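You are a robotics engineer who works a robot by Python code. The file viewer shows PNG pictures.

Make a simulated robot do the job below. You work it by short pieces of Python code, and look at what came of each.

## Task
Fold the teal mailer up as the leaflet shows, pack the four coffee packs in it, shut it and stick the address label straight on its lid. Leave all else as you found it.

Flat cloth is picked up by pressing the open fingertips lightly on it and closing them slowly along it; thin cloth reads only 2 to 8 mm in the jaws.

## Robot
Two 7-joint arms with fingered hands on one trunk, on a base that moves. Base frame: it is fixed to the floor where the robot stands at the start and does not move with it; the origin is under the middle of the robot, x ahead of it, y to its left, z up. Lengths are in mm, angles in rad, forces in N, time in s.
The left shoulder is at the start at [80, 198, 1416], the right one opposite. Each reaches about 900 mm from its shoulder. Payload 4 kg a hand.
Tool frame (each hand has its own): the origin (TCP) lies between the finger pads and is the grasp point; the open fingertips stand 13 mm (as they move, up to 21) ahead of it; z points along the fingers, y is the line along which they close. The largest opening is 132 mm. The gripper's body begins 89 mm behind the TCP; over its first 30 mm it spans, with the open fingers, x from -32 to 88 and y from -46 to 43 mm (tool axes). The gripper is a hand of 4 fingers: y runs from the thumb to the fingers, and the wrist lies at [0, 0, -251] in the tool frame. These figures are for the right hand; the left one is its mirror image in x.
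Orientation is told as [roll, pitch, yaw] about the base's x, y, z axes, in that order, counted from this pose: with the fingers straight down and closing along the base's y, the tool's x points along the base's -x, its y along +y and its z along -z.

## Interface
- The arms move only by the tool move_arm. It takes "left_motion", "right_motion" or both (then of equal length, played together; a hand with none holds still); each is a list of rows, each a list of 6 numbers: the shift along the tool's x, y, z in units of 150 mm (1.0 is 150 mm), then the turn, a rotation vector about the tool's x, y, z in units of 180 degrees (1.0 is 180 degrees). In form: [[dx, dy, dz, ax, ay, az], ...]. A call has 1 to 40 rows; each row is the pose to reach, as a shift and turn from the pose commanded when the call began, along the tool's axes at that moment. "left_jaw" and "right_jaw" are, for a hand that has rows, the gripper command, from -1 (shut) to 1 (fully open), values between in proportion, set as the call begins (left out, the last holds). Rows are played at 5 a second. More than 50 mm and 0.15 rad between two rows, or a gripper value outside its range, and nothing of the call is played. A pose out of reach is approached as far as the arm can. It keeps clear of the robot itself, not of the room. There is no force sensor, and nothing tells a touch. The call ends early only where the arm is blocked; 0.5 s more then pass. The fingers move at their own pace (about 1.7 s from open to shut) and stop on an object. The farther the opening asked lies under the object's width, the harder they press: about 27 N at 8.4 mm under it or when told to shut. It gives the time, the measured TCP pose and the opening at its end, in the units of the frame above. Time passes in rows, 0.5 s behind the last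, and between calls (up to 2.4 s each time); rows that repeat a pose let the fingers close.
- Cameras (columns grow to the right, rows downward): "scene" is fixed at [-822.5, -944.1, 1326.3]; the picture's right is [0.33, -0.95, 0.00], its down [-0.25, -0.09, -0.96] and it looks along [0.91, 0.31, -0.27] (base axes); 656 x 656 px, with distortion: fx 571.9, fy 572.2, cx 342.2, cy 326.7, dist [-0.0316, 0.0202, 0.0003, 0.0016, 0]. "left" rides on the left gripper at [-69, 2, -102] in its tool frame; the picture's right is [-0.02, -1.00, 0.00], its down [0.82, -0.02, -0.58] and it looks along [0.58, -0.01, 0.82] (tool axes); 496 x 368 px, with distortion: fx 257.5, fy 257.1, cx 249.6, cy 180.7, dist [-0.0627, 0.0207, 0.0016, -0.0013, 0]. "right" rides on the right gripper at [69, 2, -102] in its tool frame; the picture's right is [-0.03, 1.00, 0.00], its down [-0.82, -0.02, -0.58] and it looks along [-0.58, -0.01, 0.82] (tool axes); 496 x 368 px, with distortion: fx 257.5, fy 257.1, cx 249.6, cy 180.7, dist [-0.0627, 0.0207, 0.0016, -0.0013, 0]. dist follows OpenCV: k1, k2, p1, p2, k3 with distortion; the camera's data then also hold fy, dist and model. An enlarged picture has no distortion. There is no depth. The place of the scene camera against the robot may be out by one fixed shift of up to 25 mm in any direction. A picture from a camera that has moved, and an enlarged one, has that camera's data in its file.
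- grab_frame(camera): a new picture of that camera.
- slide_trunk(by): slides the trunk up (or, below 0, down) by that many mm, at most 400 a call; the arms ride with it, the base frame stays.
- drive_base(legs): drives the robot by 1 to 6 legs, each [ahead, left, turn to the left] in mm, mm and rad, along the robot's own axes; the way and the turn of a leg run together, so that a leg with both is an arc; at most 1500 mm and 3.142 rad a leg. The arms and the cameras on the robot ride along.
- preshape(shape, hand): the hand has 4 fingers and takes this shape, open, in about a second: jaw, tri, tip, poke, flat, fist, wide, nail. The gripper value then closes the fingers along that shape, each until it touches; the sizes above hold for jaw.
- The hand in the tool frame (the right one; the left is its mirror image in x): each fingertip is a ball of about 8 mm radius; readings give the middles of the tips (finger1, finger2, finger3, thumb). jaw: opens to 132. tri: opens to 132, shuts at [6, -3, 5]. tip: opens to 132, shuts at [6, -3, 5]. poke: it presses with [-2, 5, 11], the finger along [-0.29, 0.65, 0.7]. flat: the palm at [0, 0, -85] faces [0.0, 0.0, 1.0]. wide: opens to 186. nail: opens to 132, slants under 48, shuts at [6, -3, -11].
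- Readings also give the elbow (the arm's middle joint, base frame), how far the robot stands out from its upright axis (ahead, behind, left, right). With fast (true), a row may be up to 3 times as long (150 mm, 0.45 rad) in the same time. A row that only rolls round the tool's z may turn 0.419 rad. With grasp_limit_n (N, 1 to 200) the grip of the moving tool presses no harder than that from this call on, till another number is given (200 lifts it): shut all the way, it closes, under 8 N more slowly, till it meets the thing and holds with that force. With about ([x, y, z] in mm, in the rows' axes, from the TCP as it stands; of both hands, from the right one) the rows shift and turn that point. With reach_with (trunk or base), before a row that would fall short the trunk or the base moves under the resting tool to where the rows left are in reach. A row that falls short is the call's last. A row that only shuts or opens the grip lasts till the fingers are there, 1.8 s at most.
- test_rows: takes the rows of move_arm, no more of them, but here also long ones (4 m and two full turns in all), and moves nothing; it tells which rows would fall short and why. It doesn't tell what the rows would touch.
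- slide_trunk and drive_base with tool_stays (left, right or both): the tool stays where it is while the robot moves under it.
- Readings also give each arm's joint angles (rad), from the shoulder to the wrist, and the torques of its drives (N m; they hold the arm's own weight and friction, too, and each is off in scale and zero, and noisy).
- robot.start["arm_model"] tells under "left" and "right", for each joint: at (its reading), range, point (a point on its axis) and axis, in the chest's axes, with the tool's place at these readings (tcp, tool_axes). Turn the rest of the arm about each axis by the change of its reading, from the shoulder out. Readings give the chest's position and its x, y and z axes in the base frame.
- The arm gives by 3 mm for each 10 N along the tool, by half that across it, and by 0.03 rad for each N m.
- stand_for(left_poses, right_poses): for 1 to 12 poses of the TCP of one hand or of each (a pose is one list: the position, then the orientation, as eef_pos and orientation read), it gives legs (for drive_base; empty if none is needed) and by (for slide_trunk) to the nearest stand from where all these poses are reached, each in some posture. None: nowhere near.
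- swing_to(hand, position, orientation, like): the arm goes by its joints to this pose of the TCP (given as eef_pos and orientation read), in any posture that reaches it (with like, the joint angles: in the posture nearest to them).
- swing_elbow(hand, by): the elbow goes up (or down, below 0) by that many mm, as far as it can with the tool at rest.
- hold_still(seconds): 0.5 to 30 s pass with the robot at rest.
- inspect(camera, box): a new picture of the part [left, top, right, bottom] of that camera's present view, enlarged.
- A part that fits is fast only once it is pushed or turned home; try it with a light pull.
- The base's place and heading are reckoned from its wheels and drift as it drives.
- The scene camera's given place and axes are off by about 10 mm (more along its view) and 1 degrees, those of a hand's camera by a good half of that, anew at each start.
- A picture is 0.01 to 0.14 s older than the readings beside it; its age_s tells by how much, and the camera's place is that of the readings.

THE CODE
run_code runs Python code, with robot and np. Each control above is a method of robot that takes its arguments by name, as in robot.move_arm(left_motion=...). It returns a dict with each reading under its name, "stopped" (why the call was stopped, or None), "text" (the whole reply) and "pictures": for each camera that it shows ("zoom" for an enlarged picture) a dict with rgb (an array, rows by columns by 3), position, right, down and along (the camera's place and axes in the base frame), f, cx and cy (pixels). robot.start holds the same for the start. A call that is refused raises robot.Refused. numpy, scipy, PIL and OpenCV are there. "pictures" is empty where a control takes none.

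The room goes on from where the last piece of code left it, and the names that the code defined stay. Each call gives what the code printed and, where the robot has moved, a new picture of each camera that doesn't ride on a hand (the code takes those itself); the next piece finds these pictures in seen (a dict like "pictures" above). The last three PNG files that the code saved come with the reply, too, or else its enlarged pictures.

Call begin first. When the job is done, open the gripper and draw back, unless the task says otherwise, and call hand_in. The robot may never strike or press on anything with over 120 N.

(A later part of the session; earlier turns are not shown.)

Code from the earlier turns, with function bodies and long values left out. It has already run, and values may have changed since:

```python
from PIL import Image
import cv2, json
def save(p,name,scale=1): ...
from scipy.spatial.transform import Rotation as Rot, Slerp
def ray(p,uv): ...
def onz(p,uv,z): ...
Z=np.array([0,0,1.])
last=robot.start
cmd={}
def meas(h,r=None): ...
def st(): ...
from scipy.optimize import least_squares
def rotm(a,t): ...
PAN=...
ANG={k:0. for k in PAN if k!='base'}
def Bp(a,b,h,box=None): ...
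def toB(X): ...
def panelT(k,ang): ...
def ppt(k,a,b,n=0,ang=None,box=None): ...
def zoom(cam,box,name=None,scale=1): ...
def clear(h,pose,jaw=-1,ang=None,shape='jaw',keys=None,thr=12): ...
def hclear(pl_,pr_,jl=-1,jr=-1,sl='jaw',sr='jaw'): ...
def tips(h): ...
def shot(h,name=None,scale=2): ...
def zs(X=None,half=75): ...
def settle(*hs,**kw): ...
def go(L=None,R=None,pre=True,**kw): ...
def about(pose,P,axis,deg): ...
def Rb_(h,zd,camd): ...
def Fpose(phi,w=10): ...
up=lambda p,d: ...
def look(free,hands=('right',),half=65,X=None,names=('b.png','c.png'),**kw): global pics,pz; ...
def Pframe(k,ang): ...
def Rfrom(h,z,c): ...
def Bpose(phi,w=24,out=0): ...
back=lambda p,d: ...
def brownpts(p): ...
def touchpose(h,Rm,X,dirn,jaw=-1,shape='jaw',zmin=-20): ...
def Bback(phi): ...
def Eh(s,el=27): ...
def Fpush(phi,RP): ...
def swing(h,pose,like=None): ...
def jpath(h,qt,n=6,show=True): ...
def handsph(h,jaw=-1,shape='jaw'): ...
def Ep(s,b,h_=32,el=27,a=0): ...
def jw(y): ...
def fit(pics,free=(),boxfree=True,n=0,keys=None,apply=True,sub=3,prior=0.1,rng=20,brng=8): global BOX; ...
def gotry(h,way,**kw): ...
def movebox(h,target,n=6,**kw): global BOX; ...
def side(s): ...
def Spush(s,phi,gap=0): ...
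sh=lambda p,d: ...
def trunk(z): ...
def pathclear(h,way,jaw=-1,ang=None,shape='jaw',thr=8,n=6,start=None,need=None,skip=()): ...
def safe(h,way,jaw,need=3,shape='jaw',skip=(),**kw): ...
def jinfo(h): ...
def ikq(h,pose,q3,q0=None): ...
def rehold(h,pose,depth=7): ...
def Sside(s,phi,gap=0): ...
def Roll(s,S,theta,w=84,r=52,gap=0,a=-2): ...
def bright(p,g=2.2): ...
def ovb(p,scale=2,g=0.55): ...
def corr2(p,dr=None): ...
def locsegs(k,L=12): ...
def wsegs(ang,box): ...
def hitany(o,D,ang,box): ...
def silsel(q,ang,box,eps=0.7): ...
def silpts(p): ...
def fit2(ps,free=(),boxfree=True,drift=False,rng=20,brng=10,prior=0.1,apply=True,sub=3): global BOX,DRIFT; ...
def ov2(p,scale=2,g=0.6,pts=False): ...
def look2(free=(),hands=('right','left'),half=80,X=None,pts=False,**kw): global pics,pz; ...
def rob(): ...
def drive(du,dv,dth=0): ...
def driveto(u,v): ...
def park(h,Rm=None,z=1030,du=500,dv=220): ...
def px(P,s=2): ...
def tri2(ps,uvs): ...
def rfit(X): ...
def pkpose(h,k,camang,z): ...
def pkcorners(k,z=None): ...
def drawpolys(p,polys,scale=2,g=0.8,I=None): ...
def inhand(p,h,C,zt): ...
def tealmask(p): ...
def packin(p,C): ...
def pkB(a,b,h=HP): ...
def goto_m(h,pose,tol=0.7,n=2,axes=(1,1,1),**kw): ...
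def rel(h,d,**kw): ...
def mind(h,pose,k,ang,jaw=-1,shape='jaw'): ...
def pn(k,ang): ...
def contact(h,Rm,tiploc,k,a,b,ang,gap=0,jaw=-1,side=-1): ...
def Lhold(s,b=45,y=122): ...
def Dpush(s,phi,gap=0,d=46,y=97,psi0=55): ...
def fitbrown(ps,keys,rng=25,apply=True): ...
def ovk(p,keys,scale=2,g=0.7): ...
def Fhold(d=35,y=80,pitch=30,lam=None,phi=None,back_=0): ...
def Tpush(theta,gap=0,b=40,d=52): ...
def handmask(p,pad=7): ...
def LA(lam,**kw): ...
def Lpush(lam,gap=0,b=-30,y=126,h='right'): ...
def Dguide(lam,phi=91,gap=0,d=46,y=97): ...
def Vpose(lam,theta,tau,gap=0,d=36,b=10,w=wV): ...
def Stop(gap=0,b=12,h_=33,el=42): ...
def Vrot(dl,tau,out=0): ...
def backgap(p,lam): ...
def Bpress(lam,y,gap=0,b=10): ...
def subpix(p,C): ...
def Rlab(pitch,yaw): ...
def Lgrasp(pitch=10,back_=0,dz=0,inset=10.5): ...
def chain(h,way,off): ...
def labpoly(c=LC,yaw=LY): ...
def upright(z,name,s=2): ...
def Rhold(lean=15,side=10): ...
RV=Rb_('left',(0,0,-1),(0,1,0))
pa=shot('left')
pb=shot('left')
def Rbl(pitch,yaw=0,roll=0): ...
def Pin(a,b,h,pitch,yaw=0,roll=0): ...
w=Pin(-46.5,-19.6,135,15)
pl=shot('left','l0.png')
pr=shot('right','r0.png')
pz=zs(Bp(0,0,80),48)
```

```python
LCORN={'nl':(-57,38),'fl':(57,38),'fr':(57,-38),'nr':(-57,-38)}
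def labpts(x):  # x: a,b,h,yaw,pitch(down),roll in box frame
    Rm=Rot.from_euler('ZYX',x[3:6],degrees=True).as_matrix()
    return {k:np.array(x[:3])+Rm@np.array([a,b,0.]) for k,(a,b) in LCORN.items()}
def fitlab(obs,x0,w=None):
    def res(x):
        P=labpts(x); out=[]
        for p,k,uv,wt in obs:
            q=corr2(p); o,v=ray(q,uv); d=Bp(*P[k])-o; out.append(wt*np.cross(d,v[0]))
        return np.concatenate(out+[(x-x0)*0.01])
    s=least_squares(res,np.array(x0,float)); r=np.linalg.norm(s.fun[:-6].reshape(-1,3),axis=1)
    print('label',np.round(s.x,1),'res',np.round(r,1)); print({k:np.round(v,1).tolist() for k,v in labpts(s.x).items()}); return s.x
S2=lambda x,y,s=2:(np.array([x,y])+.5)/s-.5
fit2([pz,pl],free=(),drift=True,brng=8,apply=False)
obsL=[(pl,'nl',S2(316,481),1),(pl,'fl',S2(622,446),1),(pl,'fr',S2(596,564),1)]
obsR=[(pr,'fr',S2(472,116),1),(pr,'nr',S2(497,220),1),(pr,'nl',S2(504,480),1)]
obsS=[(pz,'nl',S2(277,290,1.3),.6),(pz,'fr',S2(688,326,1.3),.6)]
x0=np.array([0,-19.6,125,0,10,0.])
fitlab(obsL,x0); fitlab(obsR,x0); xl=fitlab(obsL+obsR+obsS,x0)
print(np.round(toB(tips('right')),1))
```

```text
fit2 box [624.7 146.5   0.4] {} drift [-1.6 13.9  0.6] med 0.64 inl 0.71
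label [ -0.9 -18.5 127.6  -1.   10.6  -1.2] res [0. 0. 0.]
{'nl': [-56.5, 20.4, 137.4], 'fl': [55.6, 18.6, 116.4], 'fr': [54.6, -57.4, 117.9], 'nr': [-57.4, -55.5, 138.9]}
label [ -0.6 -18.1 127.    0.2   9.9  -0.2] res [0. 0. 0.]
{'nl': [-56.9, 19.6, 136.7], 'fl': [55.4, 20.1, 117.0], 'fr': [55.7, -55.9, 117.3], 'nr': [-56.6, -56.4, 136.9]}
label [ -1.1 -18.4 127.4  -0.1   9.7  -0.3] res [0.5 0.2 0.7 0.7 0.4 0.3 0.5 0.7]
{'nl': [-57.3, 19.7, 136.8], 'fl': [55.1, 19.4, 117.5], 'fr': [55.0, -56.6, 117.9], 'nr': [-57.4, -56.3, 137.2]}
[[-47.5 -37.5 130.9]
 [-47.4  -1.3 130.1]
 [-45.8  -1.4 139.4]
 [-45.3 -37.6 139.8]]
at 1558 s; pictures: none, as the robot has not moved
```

```python
def lidh(a):
    Rk,t=panelT('lid',ANG); n=Rk[:,2]; n=n*np.sign(n[2]); return t[2]-(n[0]*(a-t[0]))/n[2]+1.5
print([round(lidh(a),1) for a in (-57,0,45,57)])
for pitch in (20,25,30,35,40,45):
    for jaw in (-1,-0.91):
        for h in np.arange(80,115,1.):
            a=57-np.sqrt(103.5**2-(h-lidh(57))**2)
            c=min(min(clear('right',Pin(a-da,-19.6,h,pitch),jaw,thr=99).values()) for da in (0,10,20,30))
            if c>2: print(pitch,jaw,h,round(a,1),'slope %.1f'%np.degrees(np.arcsin((h-lidh(57))/103.5)),clear('right',Pin(a,-19.6,h,pitch),jaw)); break
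```

```text
[np.float64(65.5), np.float64(67.5), np.float64(69.1), np.float64(69.5)]
20 -1 100.0 -41.9 slope 17.1 {'F': 2.1, 'lid': 8.0, 'tuck': 8.0}
20 -0.91 102.0 -41.3 slope 18.3 {'F': 2.8, 'lid': 8.3, 'tuck': 8.3}
25 -1 97.0 -42.8 slope 15.4 {'F': 2.5, 'lid': 7.6, 'tuck': 7.6}
25 -0.91 98.0 -42.5 slope 16.0 {'F': 2.1, 'lid': 7.0, 'tuck': 7.1}
30 -1 94.0 -43.6 slope 13.7 {'F': 2.6, 'lid': 6.8, 'tuck': 6.8}
30 -0.91 96.0 -43.0 slope 14.8 {'F': 3.3, 'lid': 7.1, 'tuck': 7.1}
35 -1 92.0 -44.0 slope 12.6 {'F': 3.2, 'lid': 6.9, 'tuck': 6.9}
35 -0.91 93.0 -43.8 slope 13.1 {'F': 2.7, 'lid': 6.4, 'tuck': 6.4}
40 -1 89.0 -44.6 slope 10.9 {'F': 2.7, 'lid': 6.2, 'tuck': 6.2}
40 -0.91 90.0 -44.4 slope 11.4 {'F': 2.2, 'lid': 6.0, 'tuck': 6.0}
45 -1 87.0 -45.0 slope 9.7 {'F': 2.9, 'lid': 6.5, 'tuck': 6.5}
45 -0.91 88.0 -44.8 slope 10.3 {'F': 2.2, 'lid': 6.4, 'tuck': 6.4}
at 1558 s; pictures: none, as the robot has not moved
```

```python
def edge_tool(x):
    P,Rm=cmd['right']; q=labpts(x); return (Bp(*(q['fl']+q['fr'])/2)-P)@Rm
ET=edge_tool(xl); print(np.round(ET,1))
def Eat(a,b,h,pitch,yaw=0,roll=0):
    Rm=Rbl(pitch,yaw,roll); return (Bp(a,b,h)-Rm@ET,Rm)
w=Eat(56.5,-19.6,76,28)
print(clear('right',w,thr=60),hclear(cmd['left'],w,1,-1),np.round(toB(w[0]),1))
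go(R=[Eat(56.5,-19.6,95,28),w],step=8,astep=0.05); settle('right'); st()
pl=shot('left','l0.png'); pr=shot('right','r0.png'); pz=zs(Bp(0,0,80),48); save(pz,'a.png',1.3)
```

```text
[ -1.   -9.6 107.5]
{'F': 22.8, 'lid': 27.4, 'tuck': 27.4, 'dR': 58.7, 'TR': 59.8, 'IR': 59.8} 59.9 [-43.  -20.6 118. ]
left uvz [ 629.8  240.8 1009.9] err [ 0.1 -1.6 -1.3] aerr 0.004 grip 131.4 q [-0.06, 0.38, 0.99, 0.52, 0.92, -2.41, -2.17]
right uvz [584.6 126.4 967.2] err [ 0.8  0.5 -2. ] aerr 0.005 grip 0.0 q [-0.75, -0.12, 0.39, 1.57, -0.42, -1.23, -1.95]
t 1561.5 base [40.7, 56.5, -0.384] chest [42.3, 58.1, 1359.8]
at 1562 s; pictures: scene, l0.png, r0.png, a.png
```

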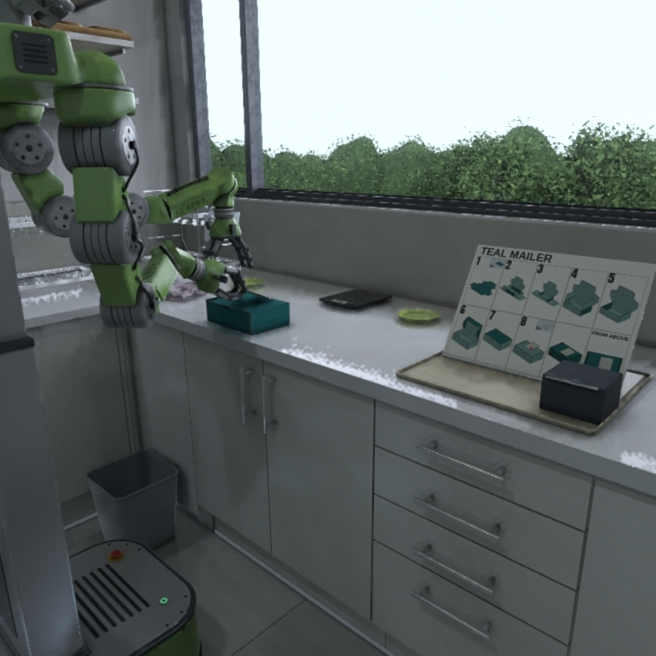

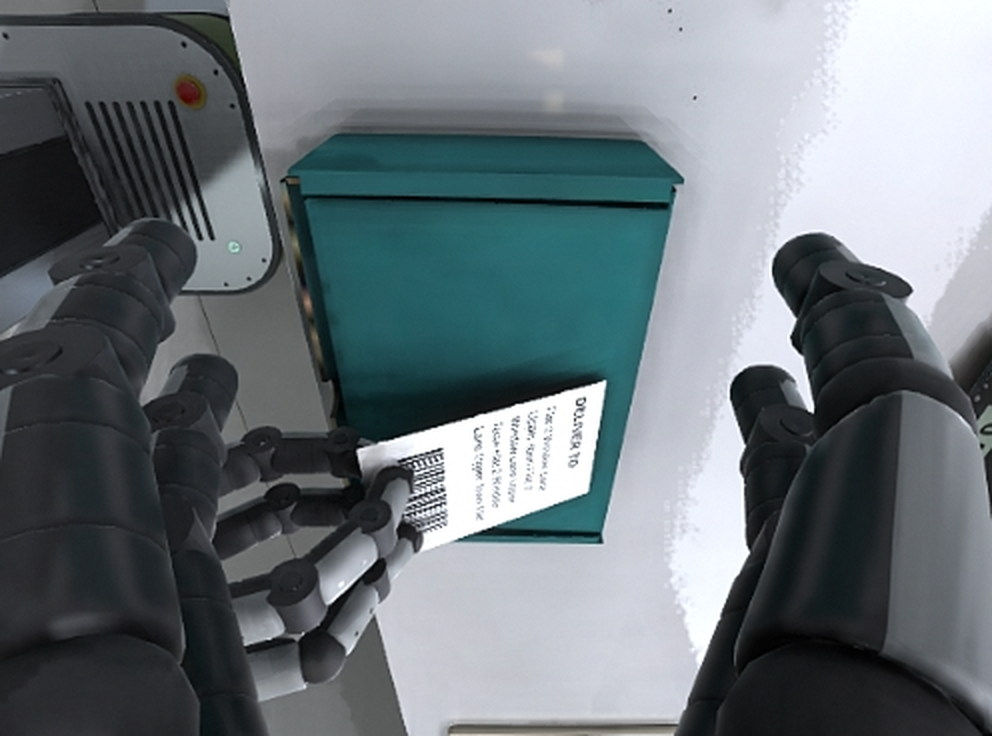

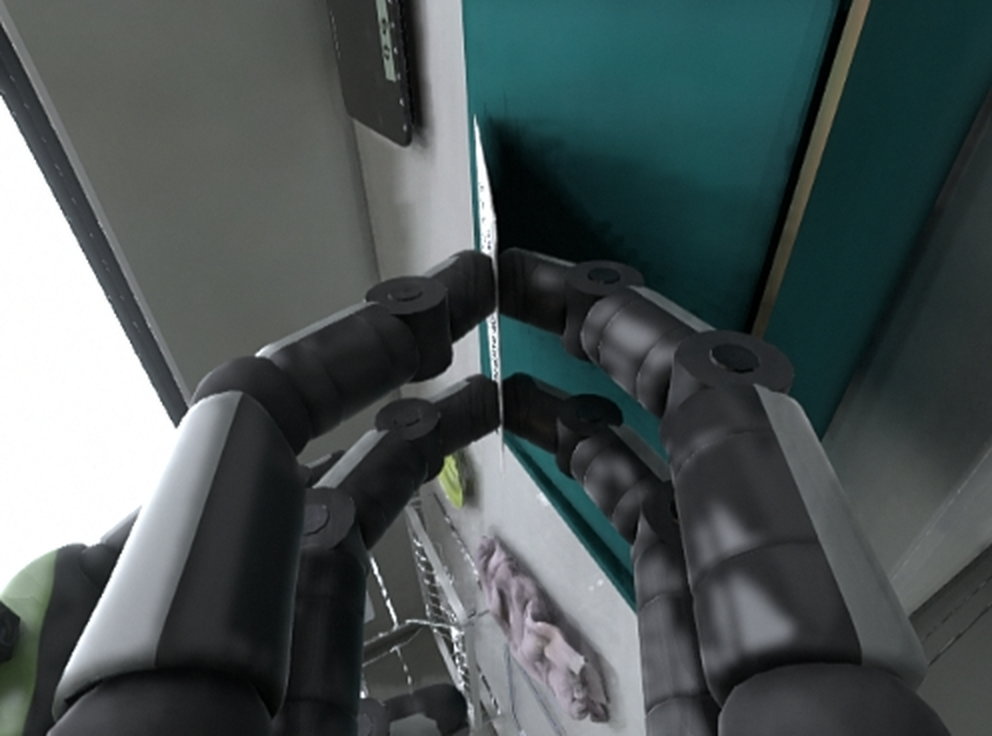

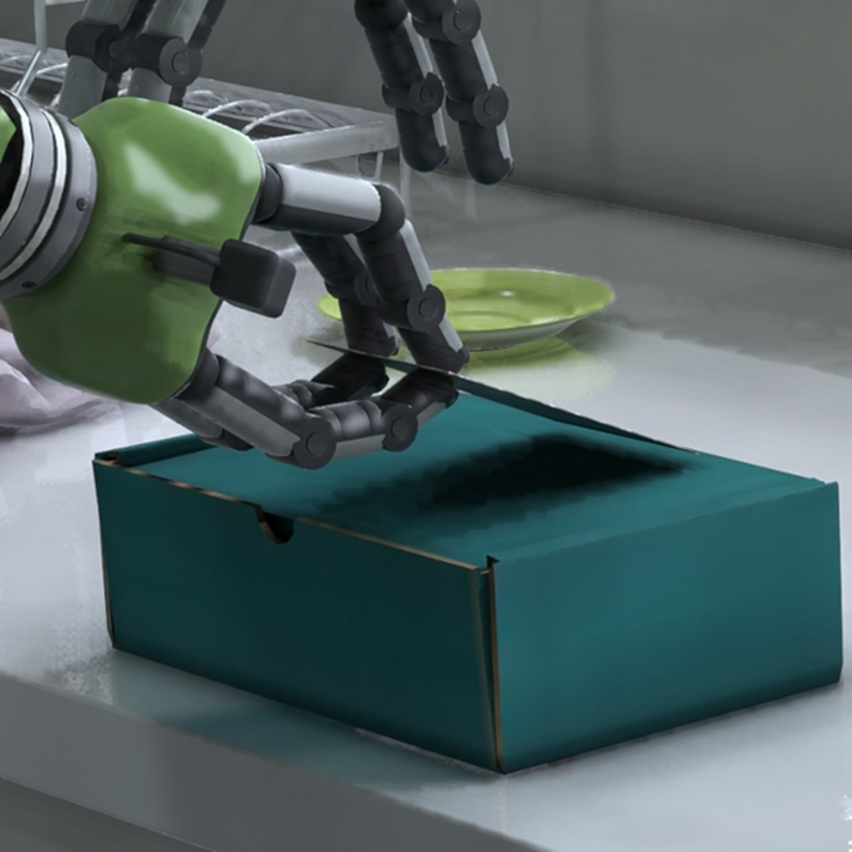

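```python
def edgeline(p,A,B,chan,w=4,n=24,trim=0.08):
    """subpixel edge points along segment A-B (raw pixels); chan(I)->2D"""
    from scipy.ndimage import map_coordinates as mc
    C=chan(np.asarray(p['rgb']).astype(float)); A=np.array(A,float);B=np.array(B,float); d=(B-A)/np.linalg.norm(B-A); nn=np.array([-d[1],d[0]]); out=[]
    t=np.linspace(-w,w,8*w+1)
    for s in np.linspace(trim,1-trim,n):
        P=A+(B-A)*s; S=P+t[:,None]*nn; v=np.mean([mc(C,[S[:,1]+k*d[1],S[:,0]+k*d[0]],order=1,mode='nearest') for k in (-1,0,1)],0)
        g=np.abs(np.gradient(v)); g=np.where(g>0.4*g.max(),g,0)**2; out.append(P+nn*(g@t)/g.sum())
    return np.array(out)
def onh(p,uv,h):
    q=corr2(p); return toB(onz(q,uv,Bp(0,0,h)[2]))
RED=lambda I:I[...,0]
def lfit(P,along):  # along 0: line runs along a, returns b at a=0 & yaw ; along 1: runs along b
    if along==0: k,c=np.polyfit(P[:,0],P[:,1],1); return round(c,1),round(np.degrees(np.arctan(k)),2),round(np.std(P[:,1]-k*P[:,0]-c),2)
    k,c=np.polyfit(P[:,1]+19.6,P[:,0],1); return round(c,1),round(-np.degrees(np.arctan(k)),2),round(np.std(P[:,0]-k*(P[:,1]+19.6)-c),2)
print('label far',lfit(onh(pl,edgeline(pl,S2(607,380),S2(589,492),RED,3),73.5),1))
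print('lid back',lfit(onh(pl,edgeline(pl,S2(660,262),S2(606,520),RED,3),70.5),1))
print('right outer',lfit(onh(pl,edgeline(pl,S2(470,542),S2(598,543),RED,2),70.5),0))
print('left base',lfit(onh(pl,edgeline(pl,S2(345,134),S2(640,140),RED,3),0),0))
x0=np.array([3,-19.6,97,0,24,0.])
obsL=[(pl,'nl',S2(357,448),1),(pl,'fl',S2(607,379),1),(pl,'fr',S2(589,492),1)]
obsR=[(pr,'fr',S2(475,115),1),(pr,'nr',S2(496,220),1),(pr,'nl',S2(503,478),1)]
obsS=[(pz,'nl',S2(305,341,1.3),.6),(pz,'fr',S2(700,452,1.3),.6)]
fitlab(obsL,x0); fitlab(obsR,x0); xl=fitlab(obsL+obsR+obsS,x0)
print([np.round(toB(ppt('lid',a,b)),1) for a,b in PAN['lid'][3]]); print([np.round(toB(ppt('TR',a,b)),1) for a,b in PAN['TR'][3]])
```

```text
label far (np.float64(57.0), np.float64(0.05), np.float64(0.12))
lid back (np.float64(71.2), np.float64(-0.56), np.float64(0.09))
right outer (np.float64(-109.4), np.float64(-0.92), np.float64(0.17))
left base (np.float64(107.5), np.float64(-0.42), np.float64(0.11))
label [  5.5 -20.7  96.6  -0.4  24.2  -1.4] res [0. 0. 0.]
{'nl': [-46.5, 17.7, 119.2], 'fl': [57.4, 16.9, 72.4], 'fr': [57.6, -59.1, 74.1], 'nr': [-46.4, -58.3, 120.8]}
label [  6.1 -19.1  96.   -0.2  23.9  -0.1] res [0. 0. 0.]
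{'nl': [-45.9, 19.1, 119.1], 'fl': [58.3, 18.8, 72.9], 'fr': [58.2, -57.2, 73.0], 'nr': [-46.1, -56.9, 119.2]}
label [  5.1 -19.8  96.8  -0.2  23.7  -0.3] res [0.8 0.3 0.7 0.9 0.2 0.5 0.8 0.6]
{'nl': [-47.1, 18.4, 119.5], 'fl': [57.4, 18.0, 73.8], 'fr': [57.2, -58.0, 74.1], 'nr': [-47.2, -57.6, 119.9]}
[array([71.5, 97. , 68.5]), array([-66.9,  97. ,  63.7]), array([-66.9, -97. ,  63.7]), array([ 71.5, -97. ,  68.5])]
[array([ -68.5, -107.5,   68.5]), array([ -68.5, -101.5,   68.5]), array([  68.5, -101.5,   68.5]), array([  68.5, -107.5,   68.5])]
at 1562 s; pictures: none, as the robot has not moved
```

```python
def arc(s,pitch,da=-0.8,dh=1.5):
    t=np.radians(s); return Pin(57.3-103.1*np.cos(t)+da,-20.2,69.6+103.1*np.sin(t)+dh,pitch,-0.4)
print(np.round(toB(cmd['right'][0]+cmd['right'][1][:,2]*5),1),np.round(toB(arc(23.7,28)[0]+arc(23.7,28)[1][:,2]*5),1))
go(R=[arc(23.7,28),arc(21,29),arc(18,31)],step=1.5,astep=0.02,hold=1); st()
print(np.round(toB(tips('right')),1),clear('right',meas('right'),thr=20))
pl=shot('left','l0.png'); pr=shot('right','r0.png'); pz=zs(Bp(0,0,80),48); save(pz,'a.png',1.3)
```

```text
[-38.5 -20.6 115.7] [-37.9 -20.2 112.5]
left uvz [ 629.6  240.8 1009.9] err [-0.1 -1.6 -1.3] aerr 0.004 grip 131.4 q [-0.06, 0.38, 0.99, 0.52, 0.92, -2.41, -2.17]
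right uvz [580.9 126.1 954.6] err [ 0.  -0.2 -2.1] aerr 0.005 grip 0.0 q [-0.74, -0.11, 0.39, 1.56, -0.37, -1.26, -1.96]
t 1564.4 base [40.7, 56.5, -0.384] chest [42.0, 58.1, 1359.8]
[[-44.4 -38.9  97.8]
 [-44.3  -2.7  96.9]
 [-40.1  -2.8 105.4]
 [-39.8 -39.  105.7]] {'F': 9.9, 'lid': 13.9, 'tuck': 14.1}
at 1564 s; pictures: scene, l0.png, r0.png, a.png
```

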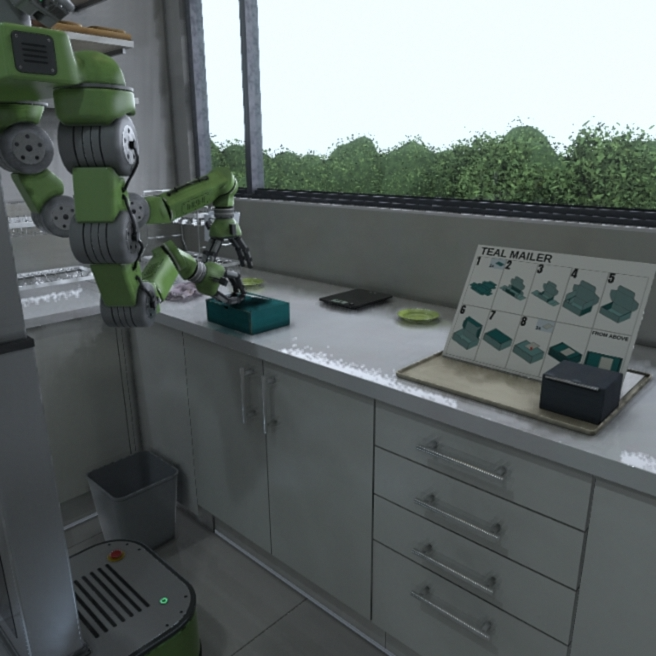

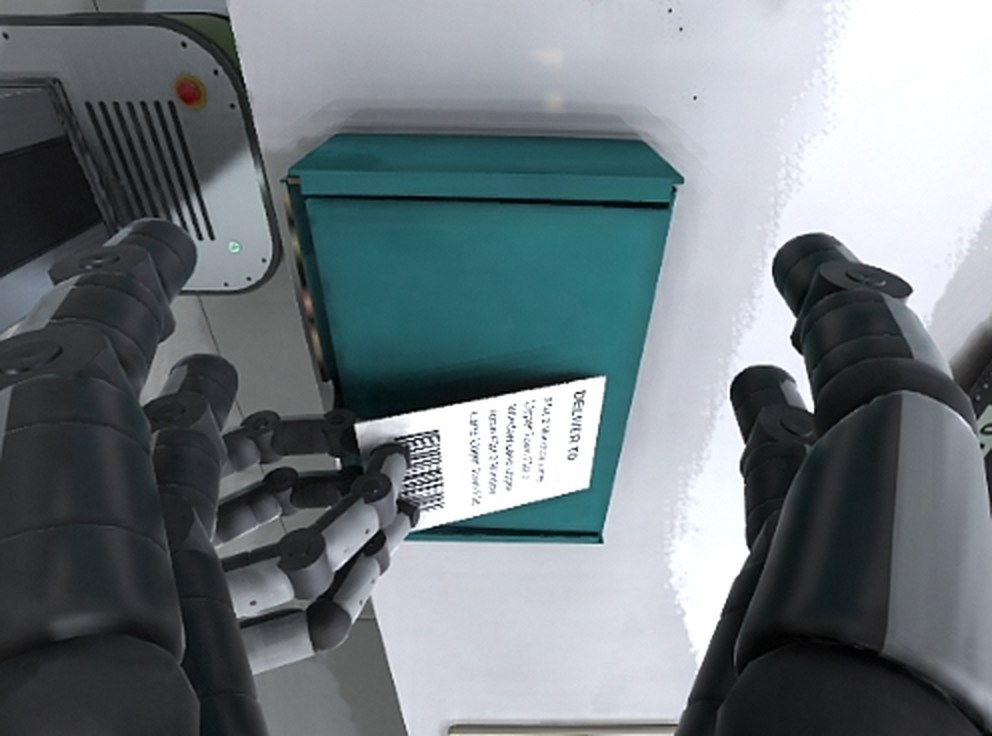

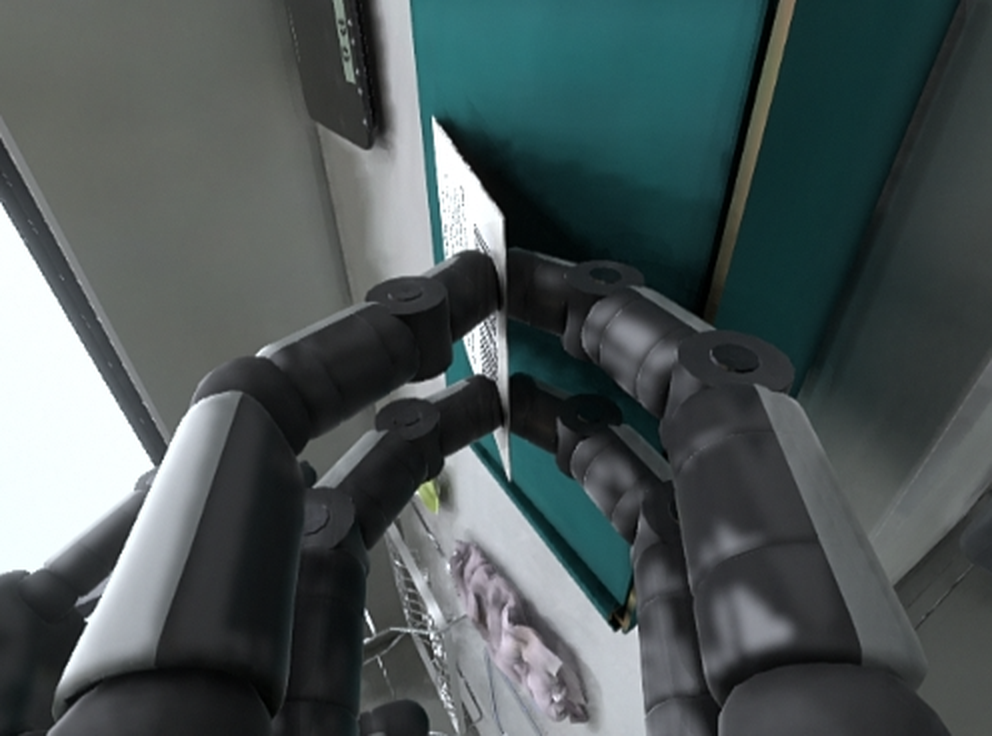

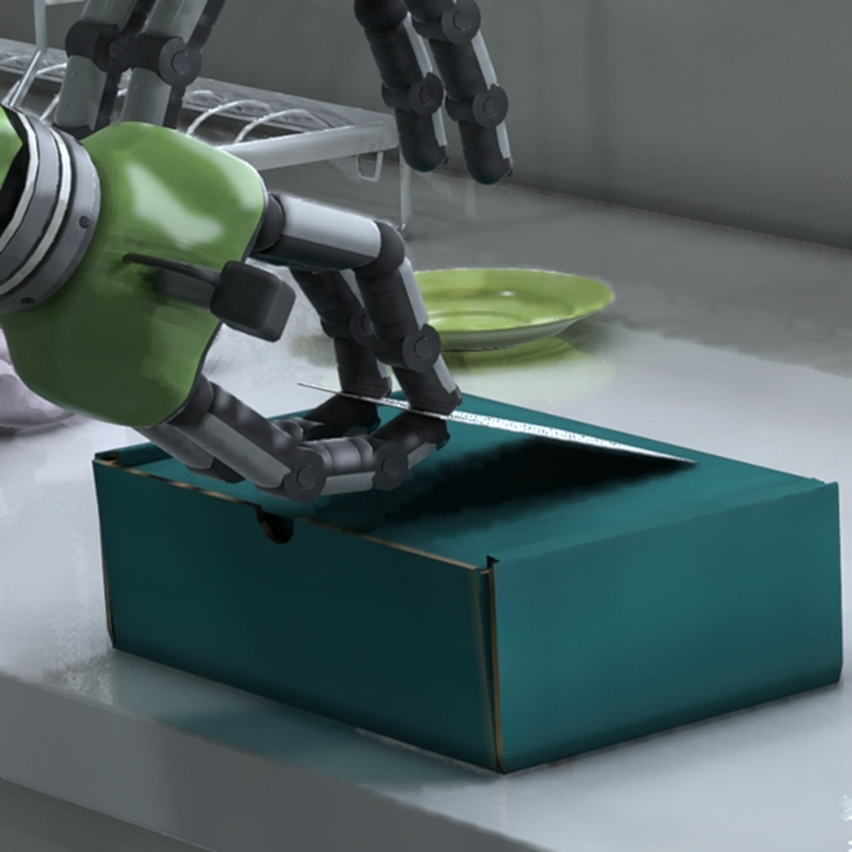

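```python
go(R=[arc(16,33,-0.3,2),arc(13.6,35,-0.3,2)],step=1.5,astep=0.02,hold=1); st()
print(np.round(toB(tips('right')),1),clear('right',meas('right'),thr=20))
pl=shot('left','l0.png'); pr=shot('right','r0.png'); pz=zs(Bp(0,0,80),48); save(pz,'a.png',1.3)
print('label far',lfit(onh(pl,edgeline(pl,S2(606,377),S2(589,488),RED,3),70),1))
print('lid back',lfit(onh(pl,edgeline(pl,S2(660,262),S2(606,520),RED,3),70.5),1))
print(np.round(onh(pl,[S2(606,377),S2(589,488)],70),1))
```

```text
left uvz [ 629.5  240.8 1010. ] err [-0.2 -1.6 -1.2] aerr 0.004 grip 131.4 q [-0.06, 0.38, 0.99, 0.52, 0.92, -2.41, -2.17]
right uvz [580.  125.8 948.1] err [ 0.5 -0.5 -1.8] aerr 0.009 grip 0.0 q [-0.73, -0.1, 0.41, 1.54, -0.27, -1.32, -1.99]
t 1565.9 base [40.7, 56.5, -0.384] chest [41.8, 58.3, 1359.8]
[[-45.7 -39.1  91.2]
 [-45.8  -2.9  90.3]
 [-41.1  -3.   98.5]
 [-40.5 -39.2  98.8]] {'F': 5.4, 'lid': 8.8, 'tuck': 8.9}
label far (np.float64(57.5), np.float64(0.2), np.float64(0.1))
lid back (np.float64(71.2), np.float64(-0.56), np.float64(0.09))
[[ 57.2  16.2  70. ]
 [ 58.  -60.6  70. ]]
at 1566 s; pictures: scene, l0.png, r0.png, a.png
```

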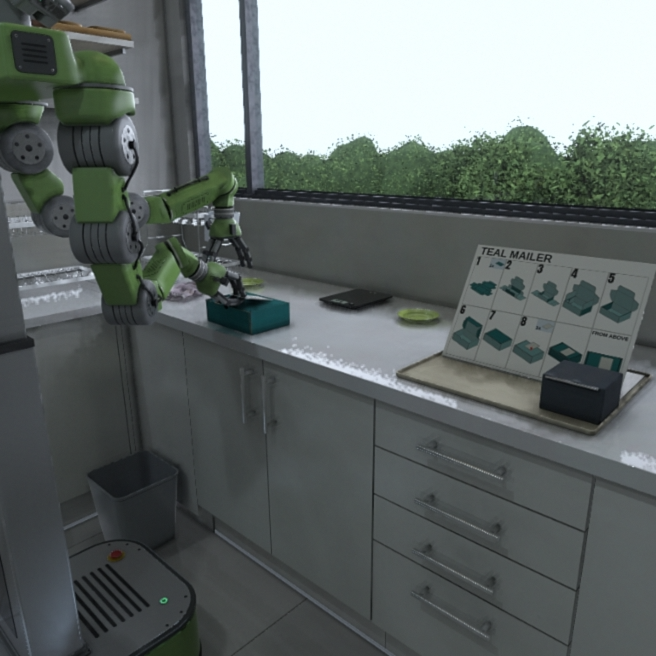

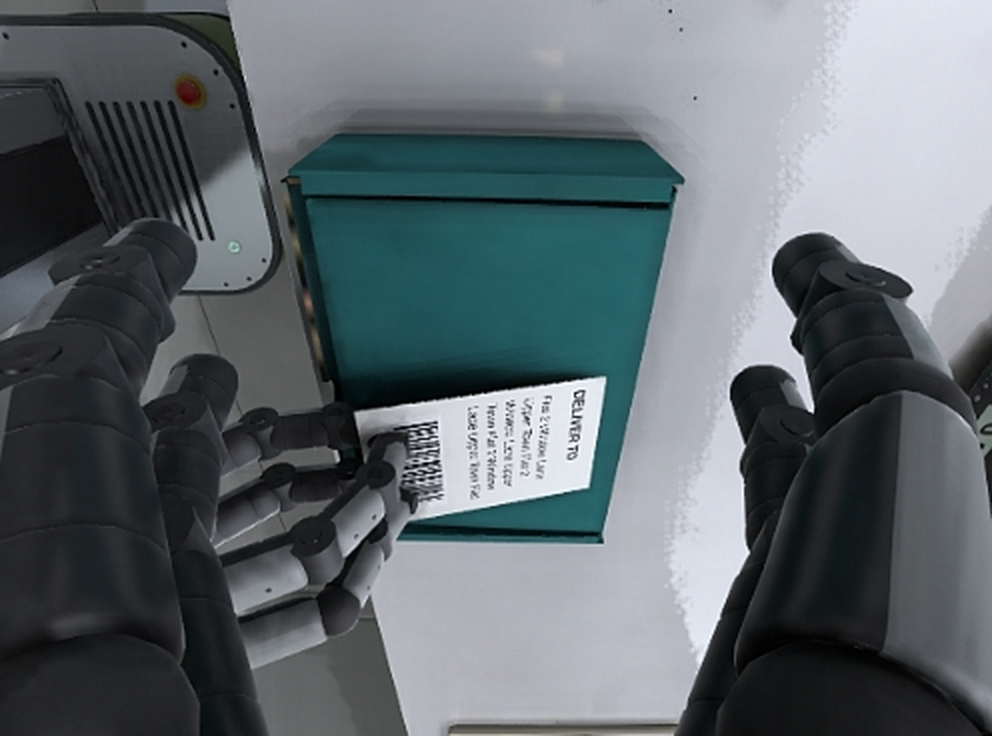

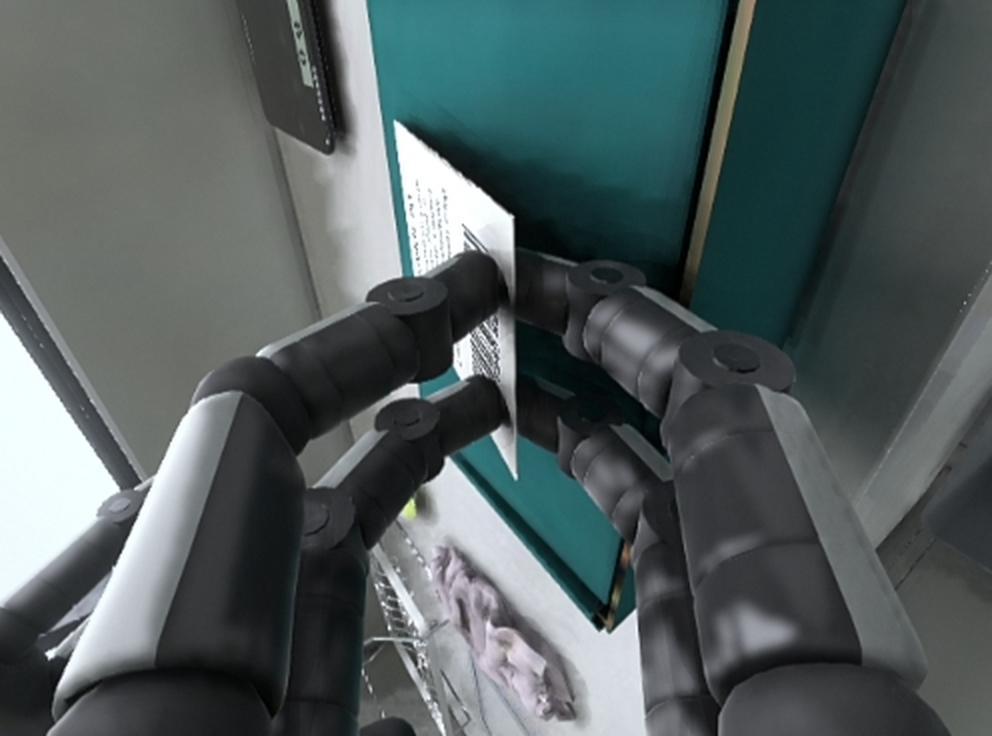

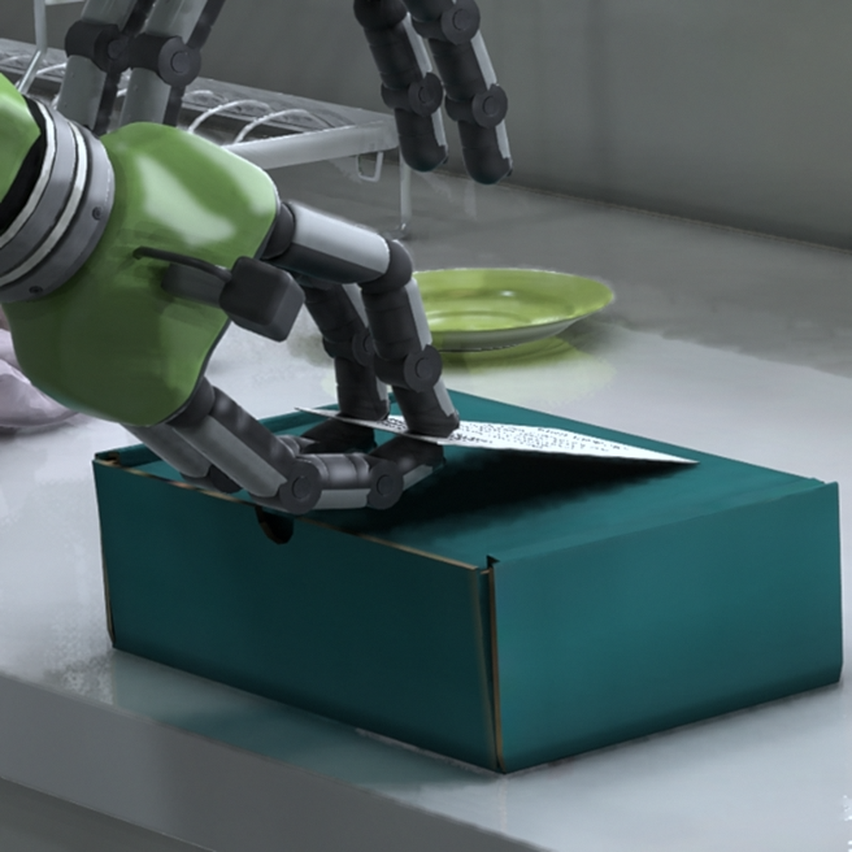

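```python
go(R=[about(cmd['right'],Bp(57,-21,70),Z,-0.6)],hold=1)
RH=Rhold(10,0)
def Lt(a,b,h,Rm=None):
    Rm=RH if Rm is None else Rm; return (Bp(a,b,h)-Rm[:,2]*5,Rm)
for w in (Lt(48,60,150),Lt(48,-21,130),Lt(48,-21,83)): print(hclear(w,cmd['right'],-1,-0.9),clear('left',w,thr=30))
go(L=cmd['left'],lj=-1,hold=3,grasp_limit_n=20)
go(L=[Lt(48,60,150),Lt(48,-21,125),Lt(48,-21,95)],step=15,astep=0.06); settle('left'); st()
print(np.round(toB(tips('left')),1))
pl=shot('left','l0.png'); pr=shot('right','r0.png'); pz=zs(Bp(0,0,80),48); save(pz,'a.png',1.3)
```

```text
58.2 {}
36.8 {}
22.4 {'B': 14.0, 'lid': 5.0}
left uvz [673.5 127.5 951.3] err [-0.4  0.4  0.2] aerr 0.002 grip 0.0 q [-0.27, 0.49, 0.68, 0.6, 0.59, -1.95, -2.23]
right uvz [578.5 125.8 947.5] err [-0.9 -1.6 -2.4] aerr 0.010 grip 0.0 q [-0.73, -0.1, 0.41, 1.54, -0.28, -1.33, -1.97]
t 1576.2 base [40.7, 56.5, -0.384] chest [41.8, 58.0, 1359.8]
[[ 44.3  -2.5  95.1]
 [ 43.4 -38.2  94.8]
 [ 52.8 -39.   96.3]
 [ 54.1  -2.1  96.6]]
at 1576 s; pictures: scene, l0.png, r0.png, a.png
```

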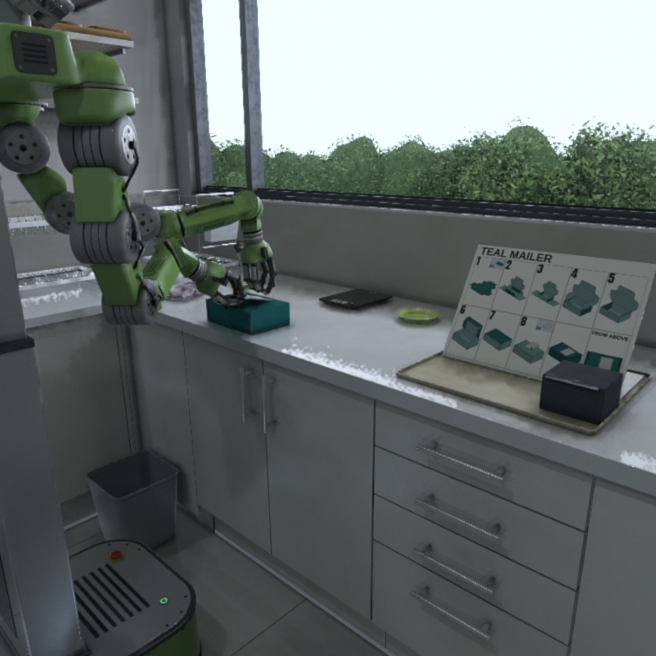

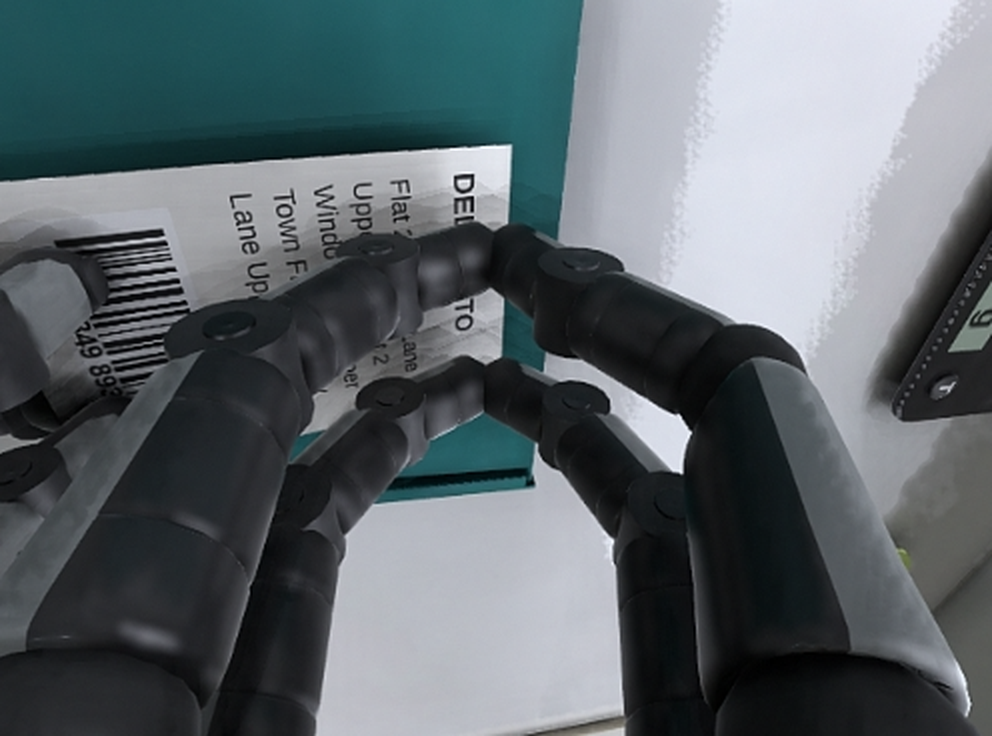

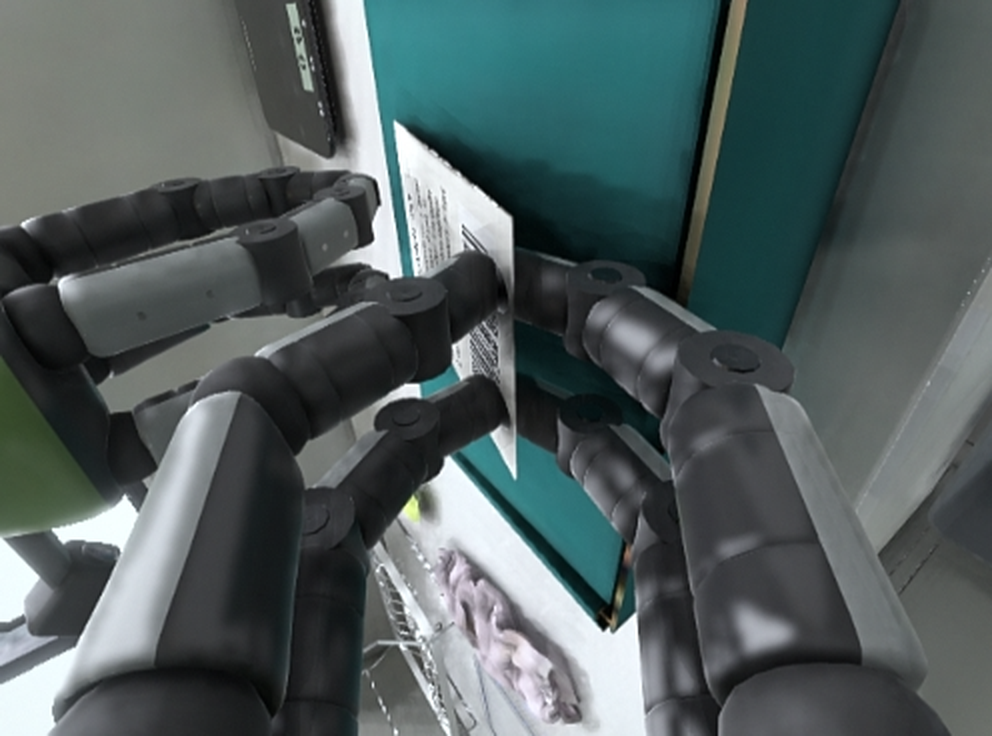

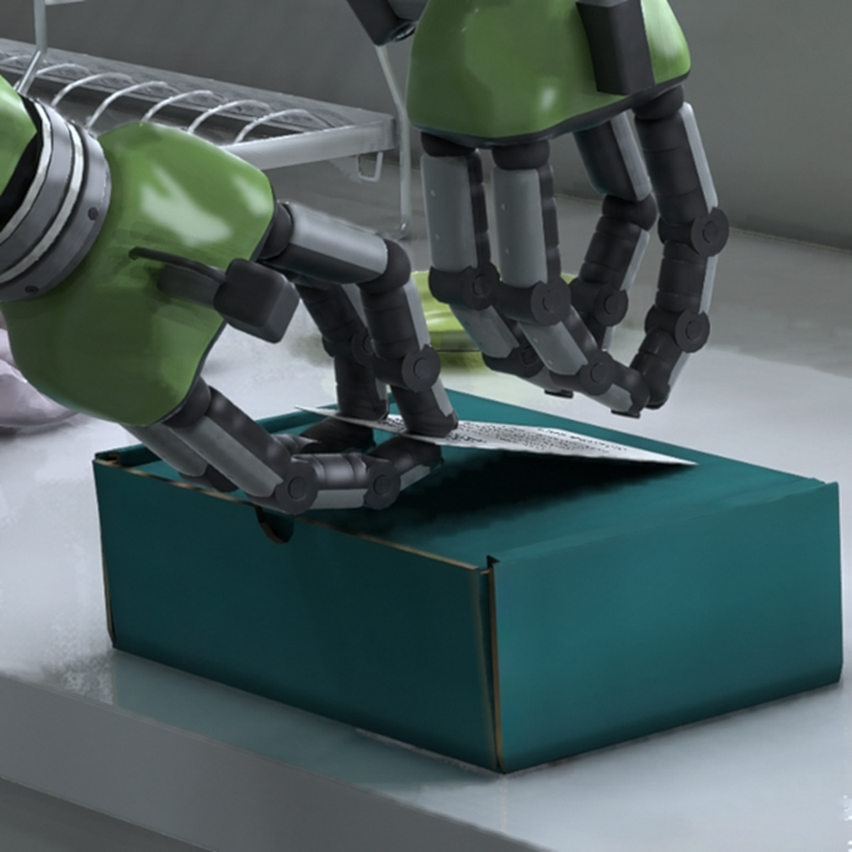

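```python
def peek():
    a=zoom('right',[165,50,265,150]); b=zs(Bp(45,-30,78),15)
    A=np.rot90(np.asarray(a['rgb']),-1); B=np.asarray(b['rgb'])
    A=cv2.resize(np.ascontiguousarray(A),(480,480)); B=cv2.resize(B,(480,480))
    return (255*(np.hstack([A,B])/255.)**0.7).astype(np.uint8)
ims=[]
for h in (86,84,82):
    go(L=[Lt(47,-21,h)],step=3,hold=1); print(h,np.round(toB(tips('left'))[:2],1).tolist(),last['left_joint torques']); ims.append(peek())
Image.fromarray(np.vstack(ims)).save('a.png')
```

```text
86 [[42.6, -3.7, 86.9], [41.7, -39.4, 86.6]] [-0.47, 18.42, 14.03, 5.76, -0.34, 0.07, -0.04]
84 [[42.3, -4.1, 86.3], [41.4, -39.8, 86.0]] [-0.16, 18.12, 14.08, 5.99, -0.33, 0.11, -0.05]
82 [[41.1, -4.2, 83.4], [40.2, -39.9, 83.1]] [-0.43, 18.11, 14.3, 5.83, -0.32, 0.12, -0.06]
at 1579 s; pictures: scene, a.png
```

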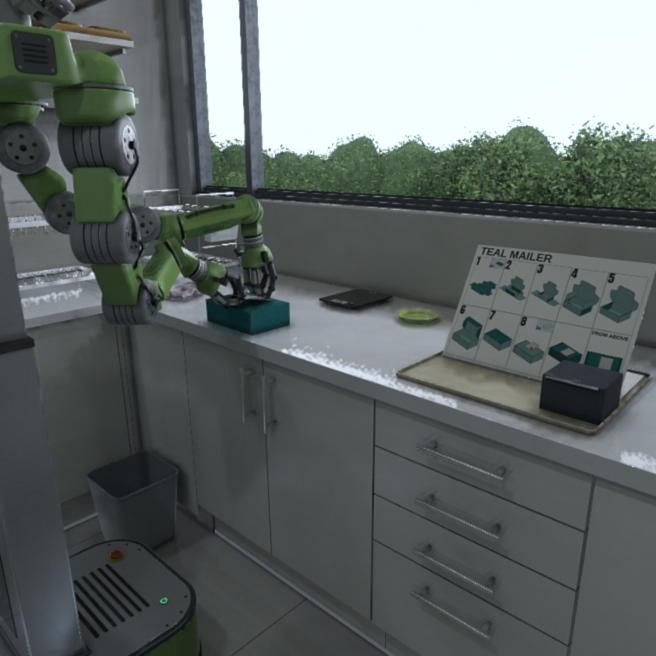

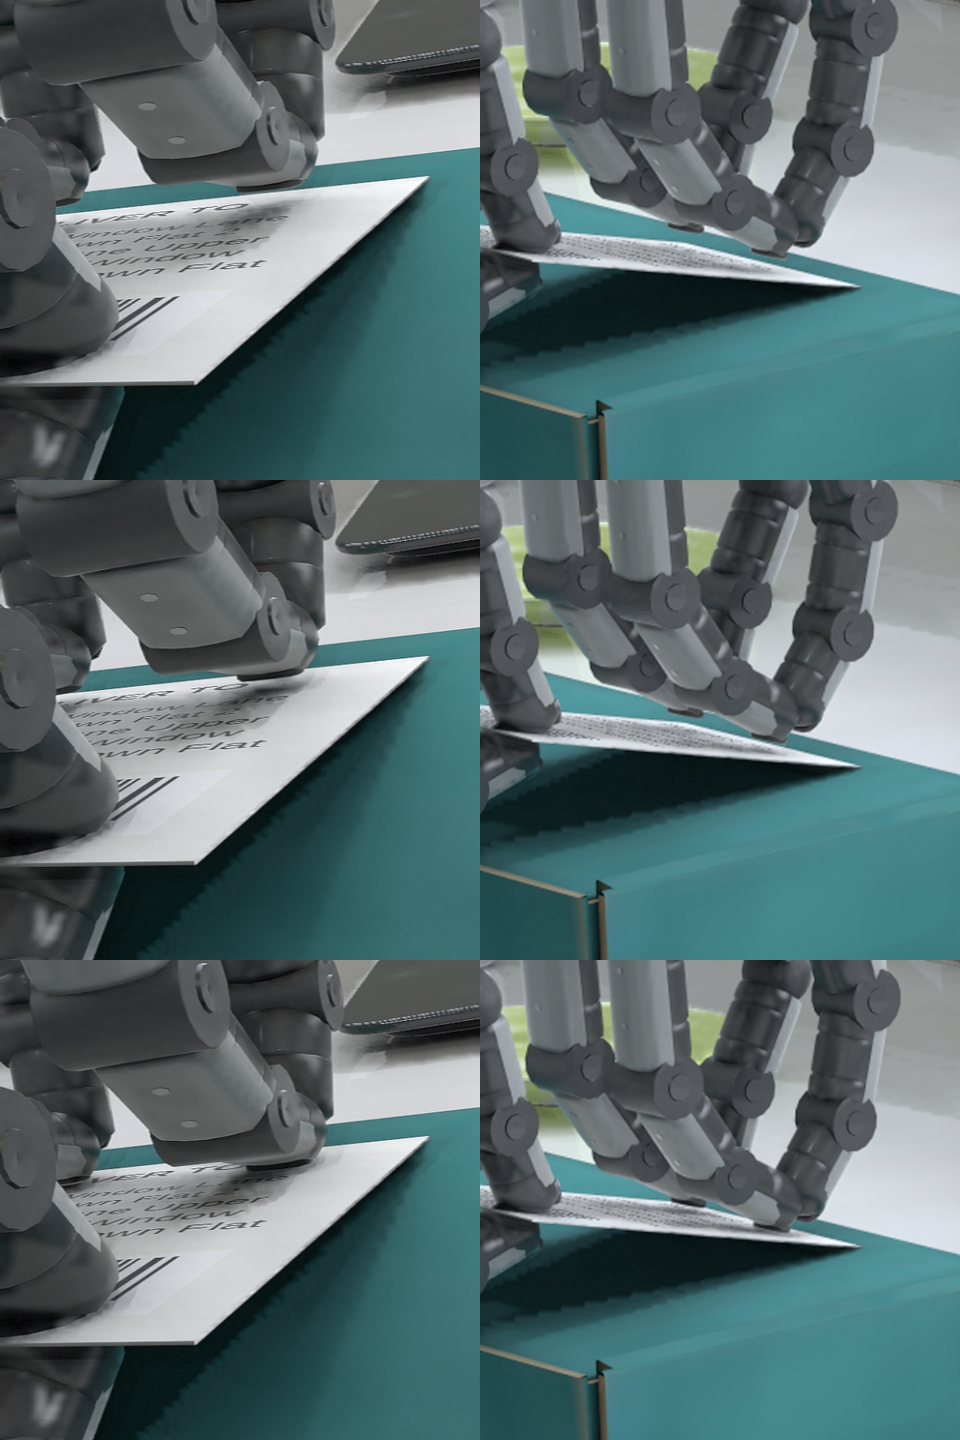

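```python
ims=[]
for h in (80,78.5):
    go(L=[Lt(48,-21,h)],step=3,hold=1); print(h,np.round(toB(tips('left'))[:2],1).tolist(),last['left_joint torques']); ims.append(peek())
Image.fromarray(np.vstack(ims)).save('a.png'); pl=shot('left','l0.png')
```

```text
80 [[43.4, -3.7, 82.5], [42.6, -39.4, 82.3]] [0.27, 16.71, 12.95, 4.85, -0.3, -0.05, -0.08]
78.5 [[43.8, -3.5, 82.1], [42.9, -39.2, 82.0]] [-0.36, 15.28, 12.28, 4.79, -0.45, -0.19, -0.01]
at 1580 s; pictures: scene, a.png, l0.png
```

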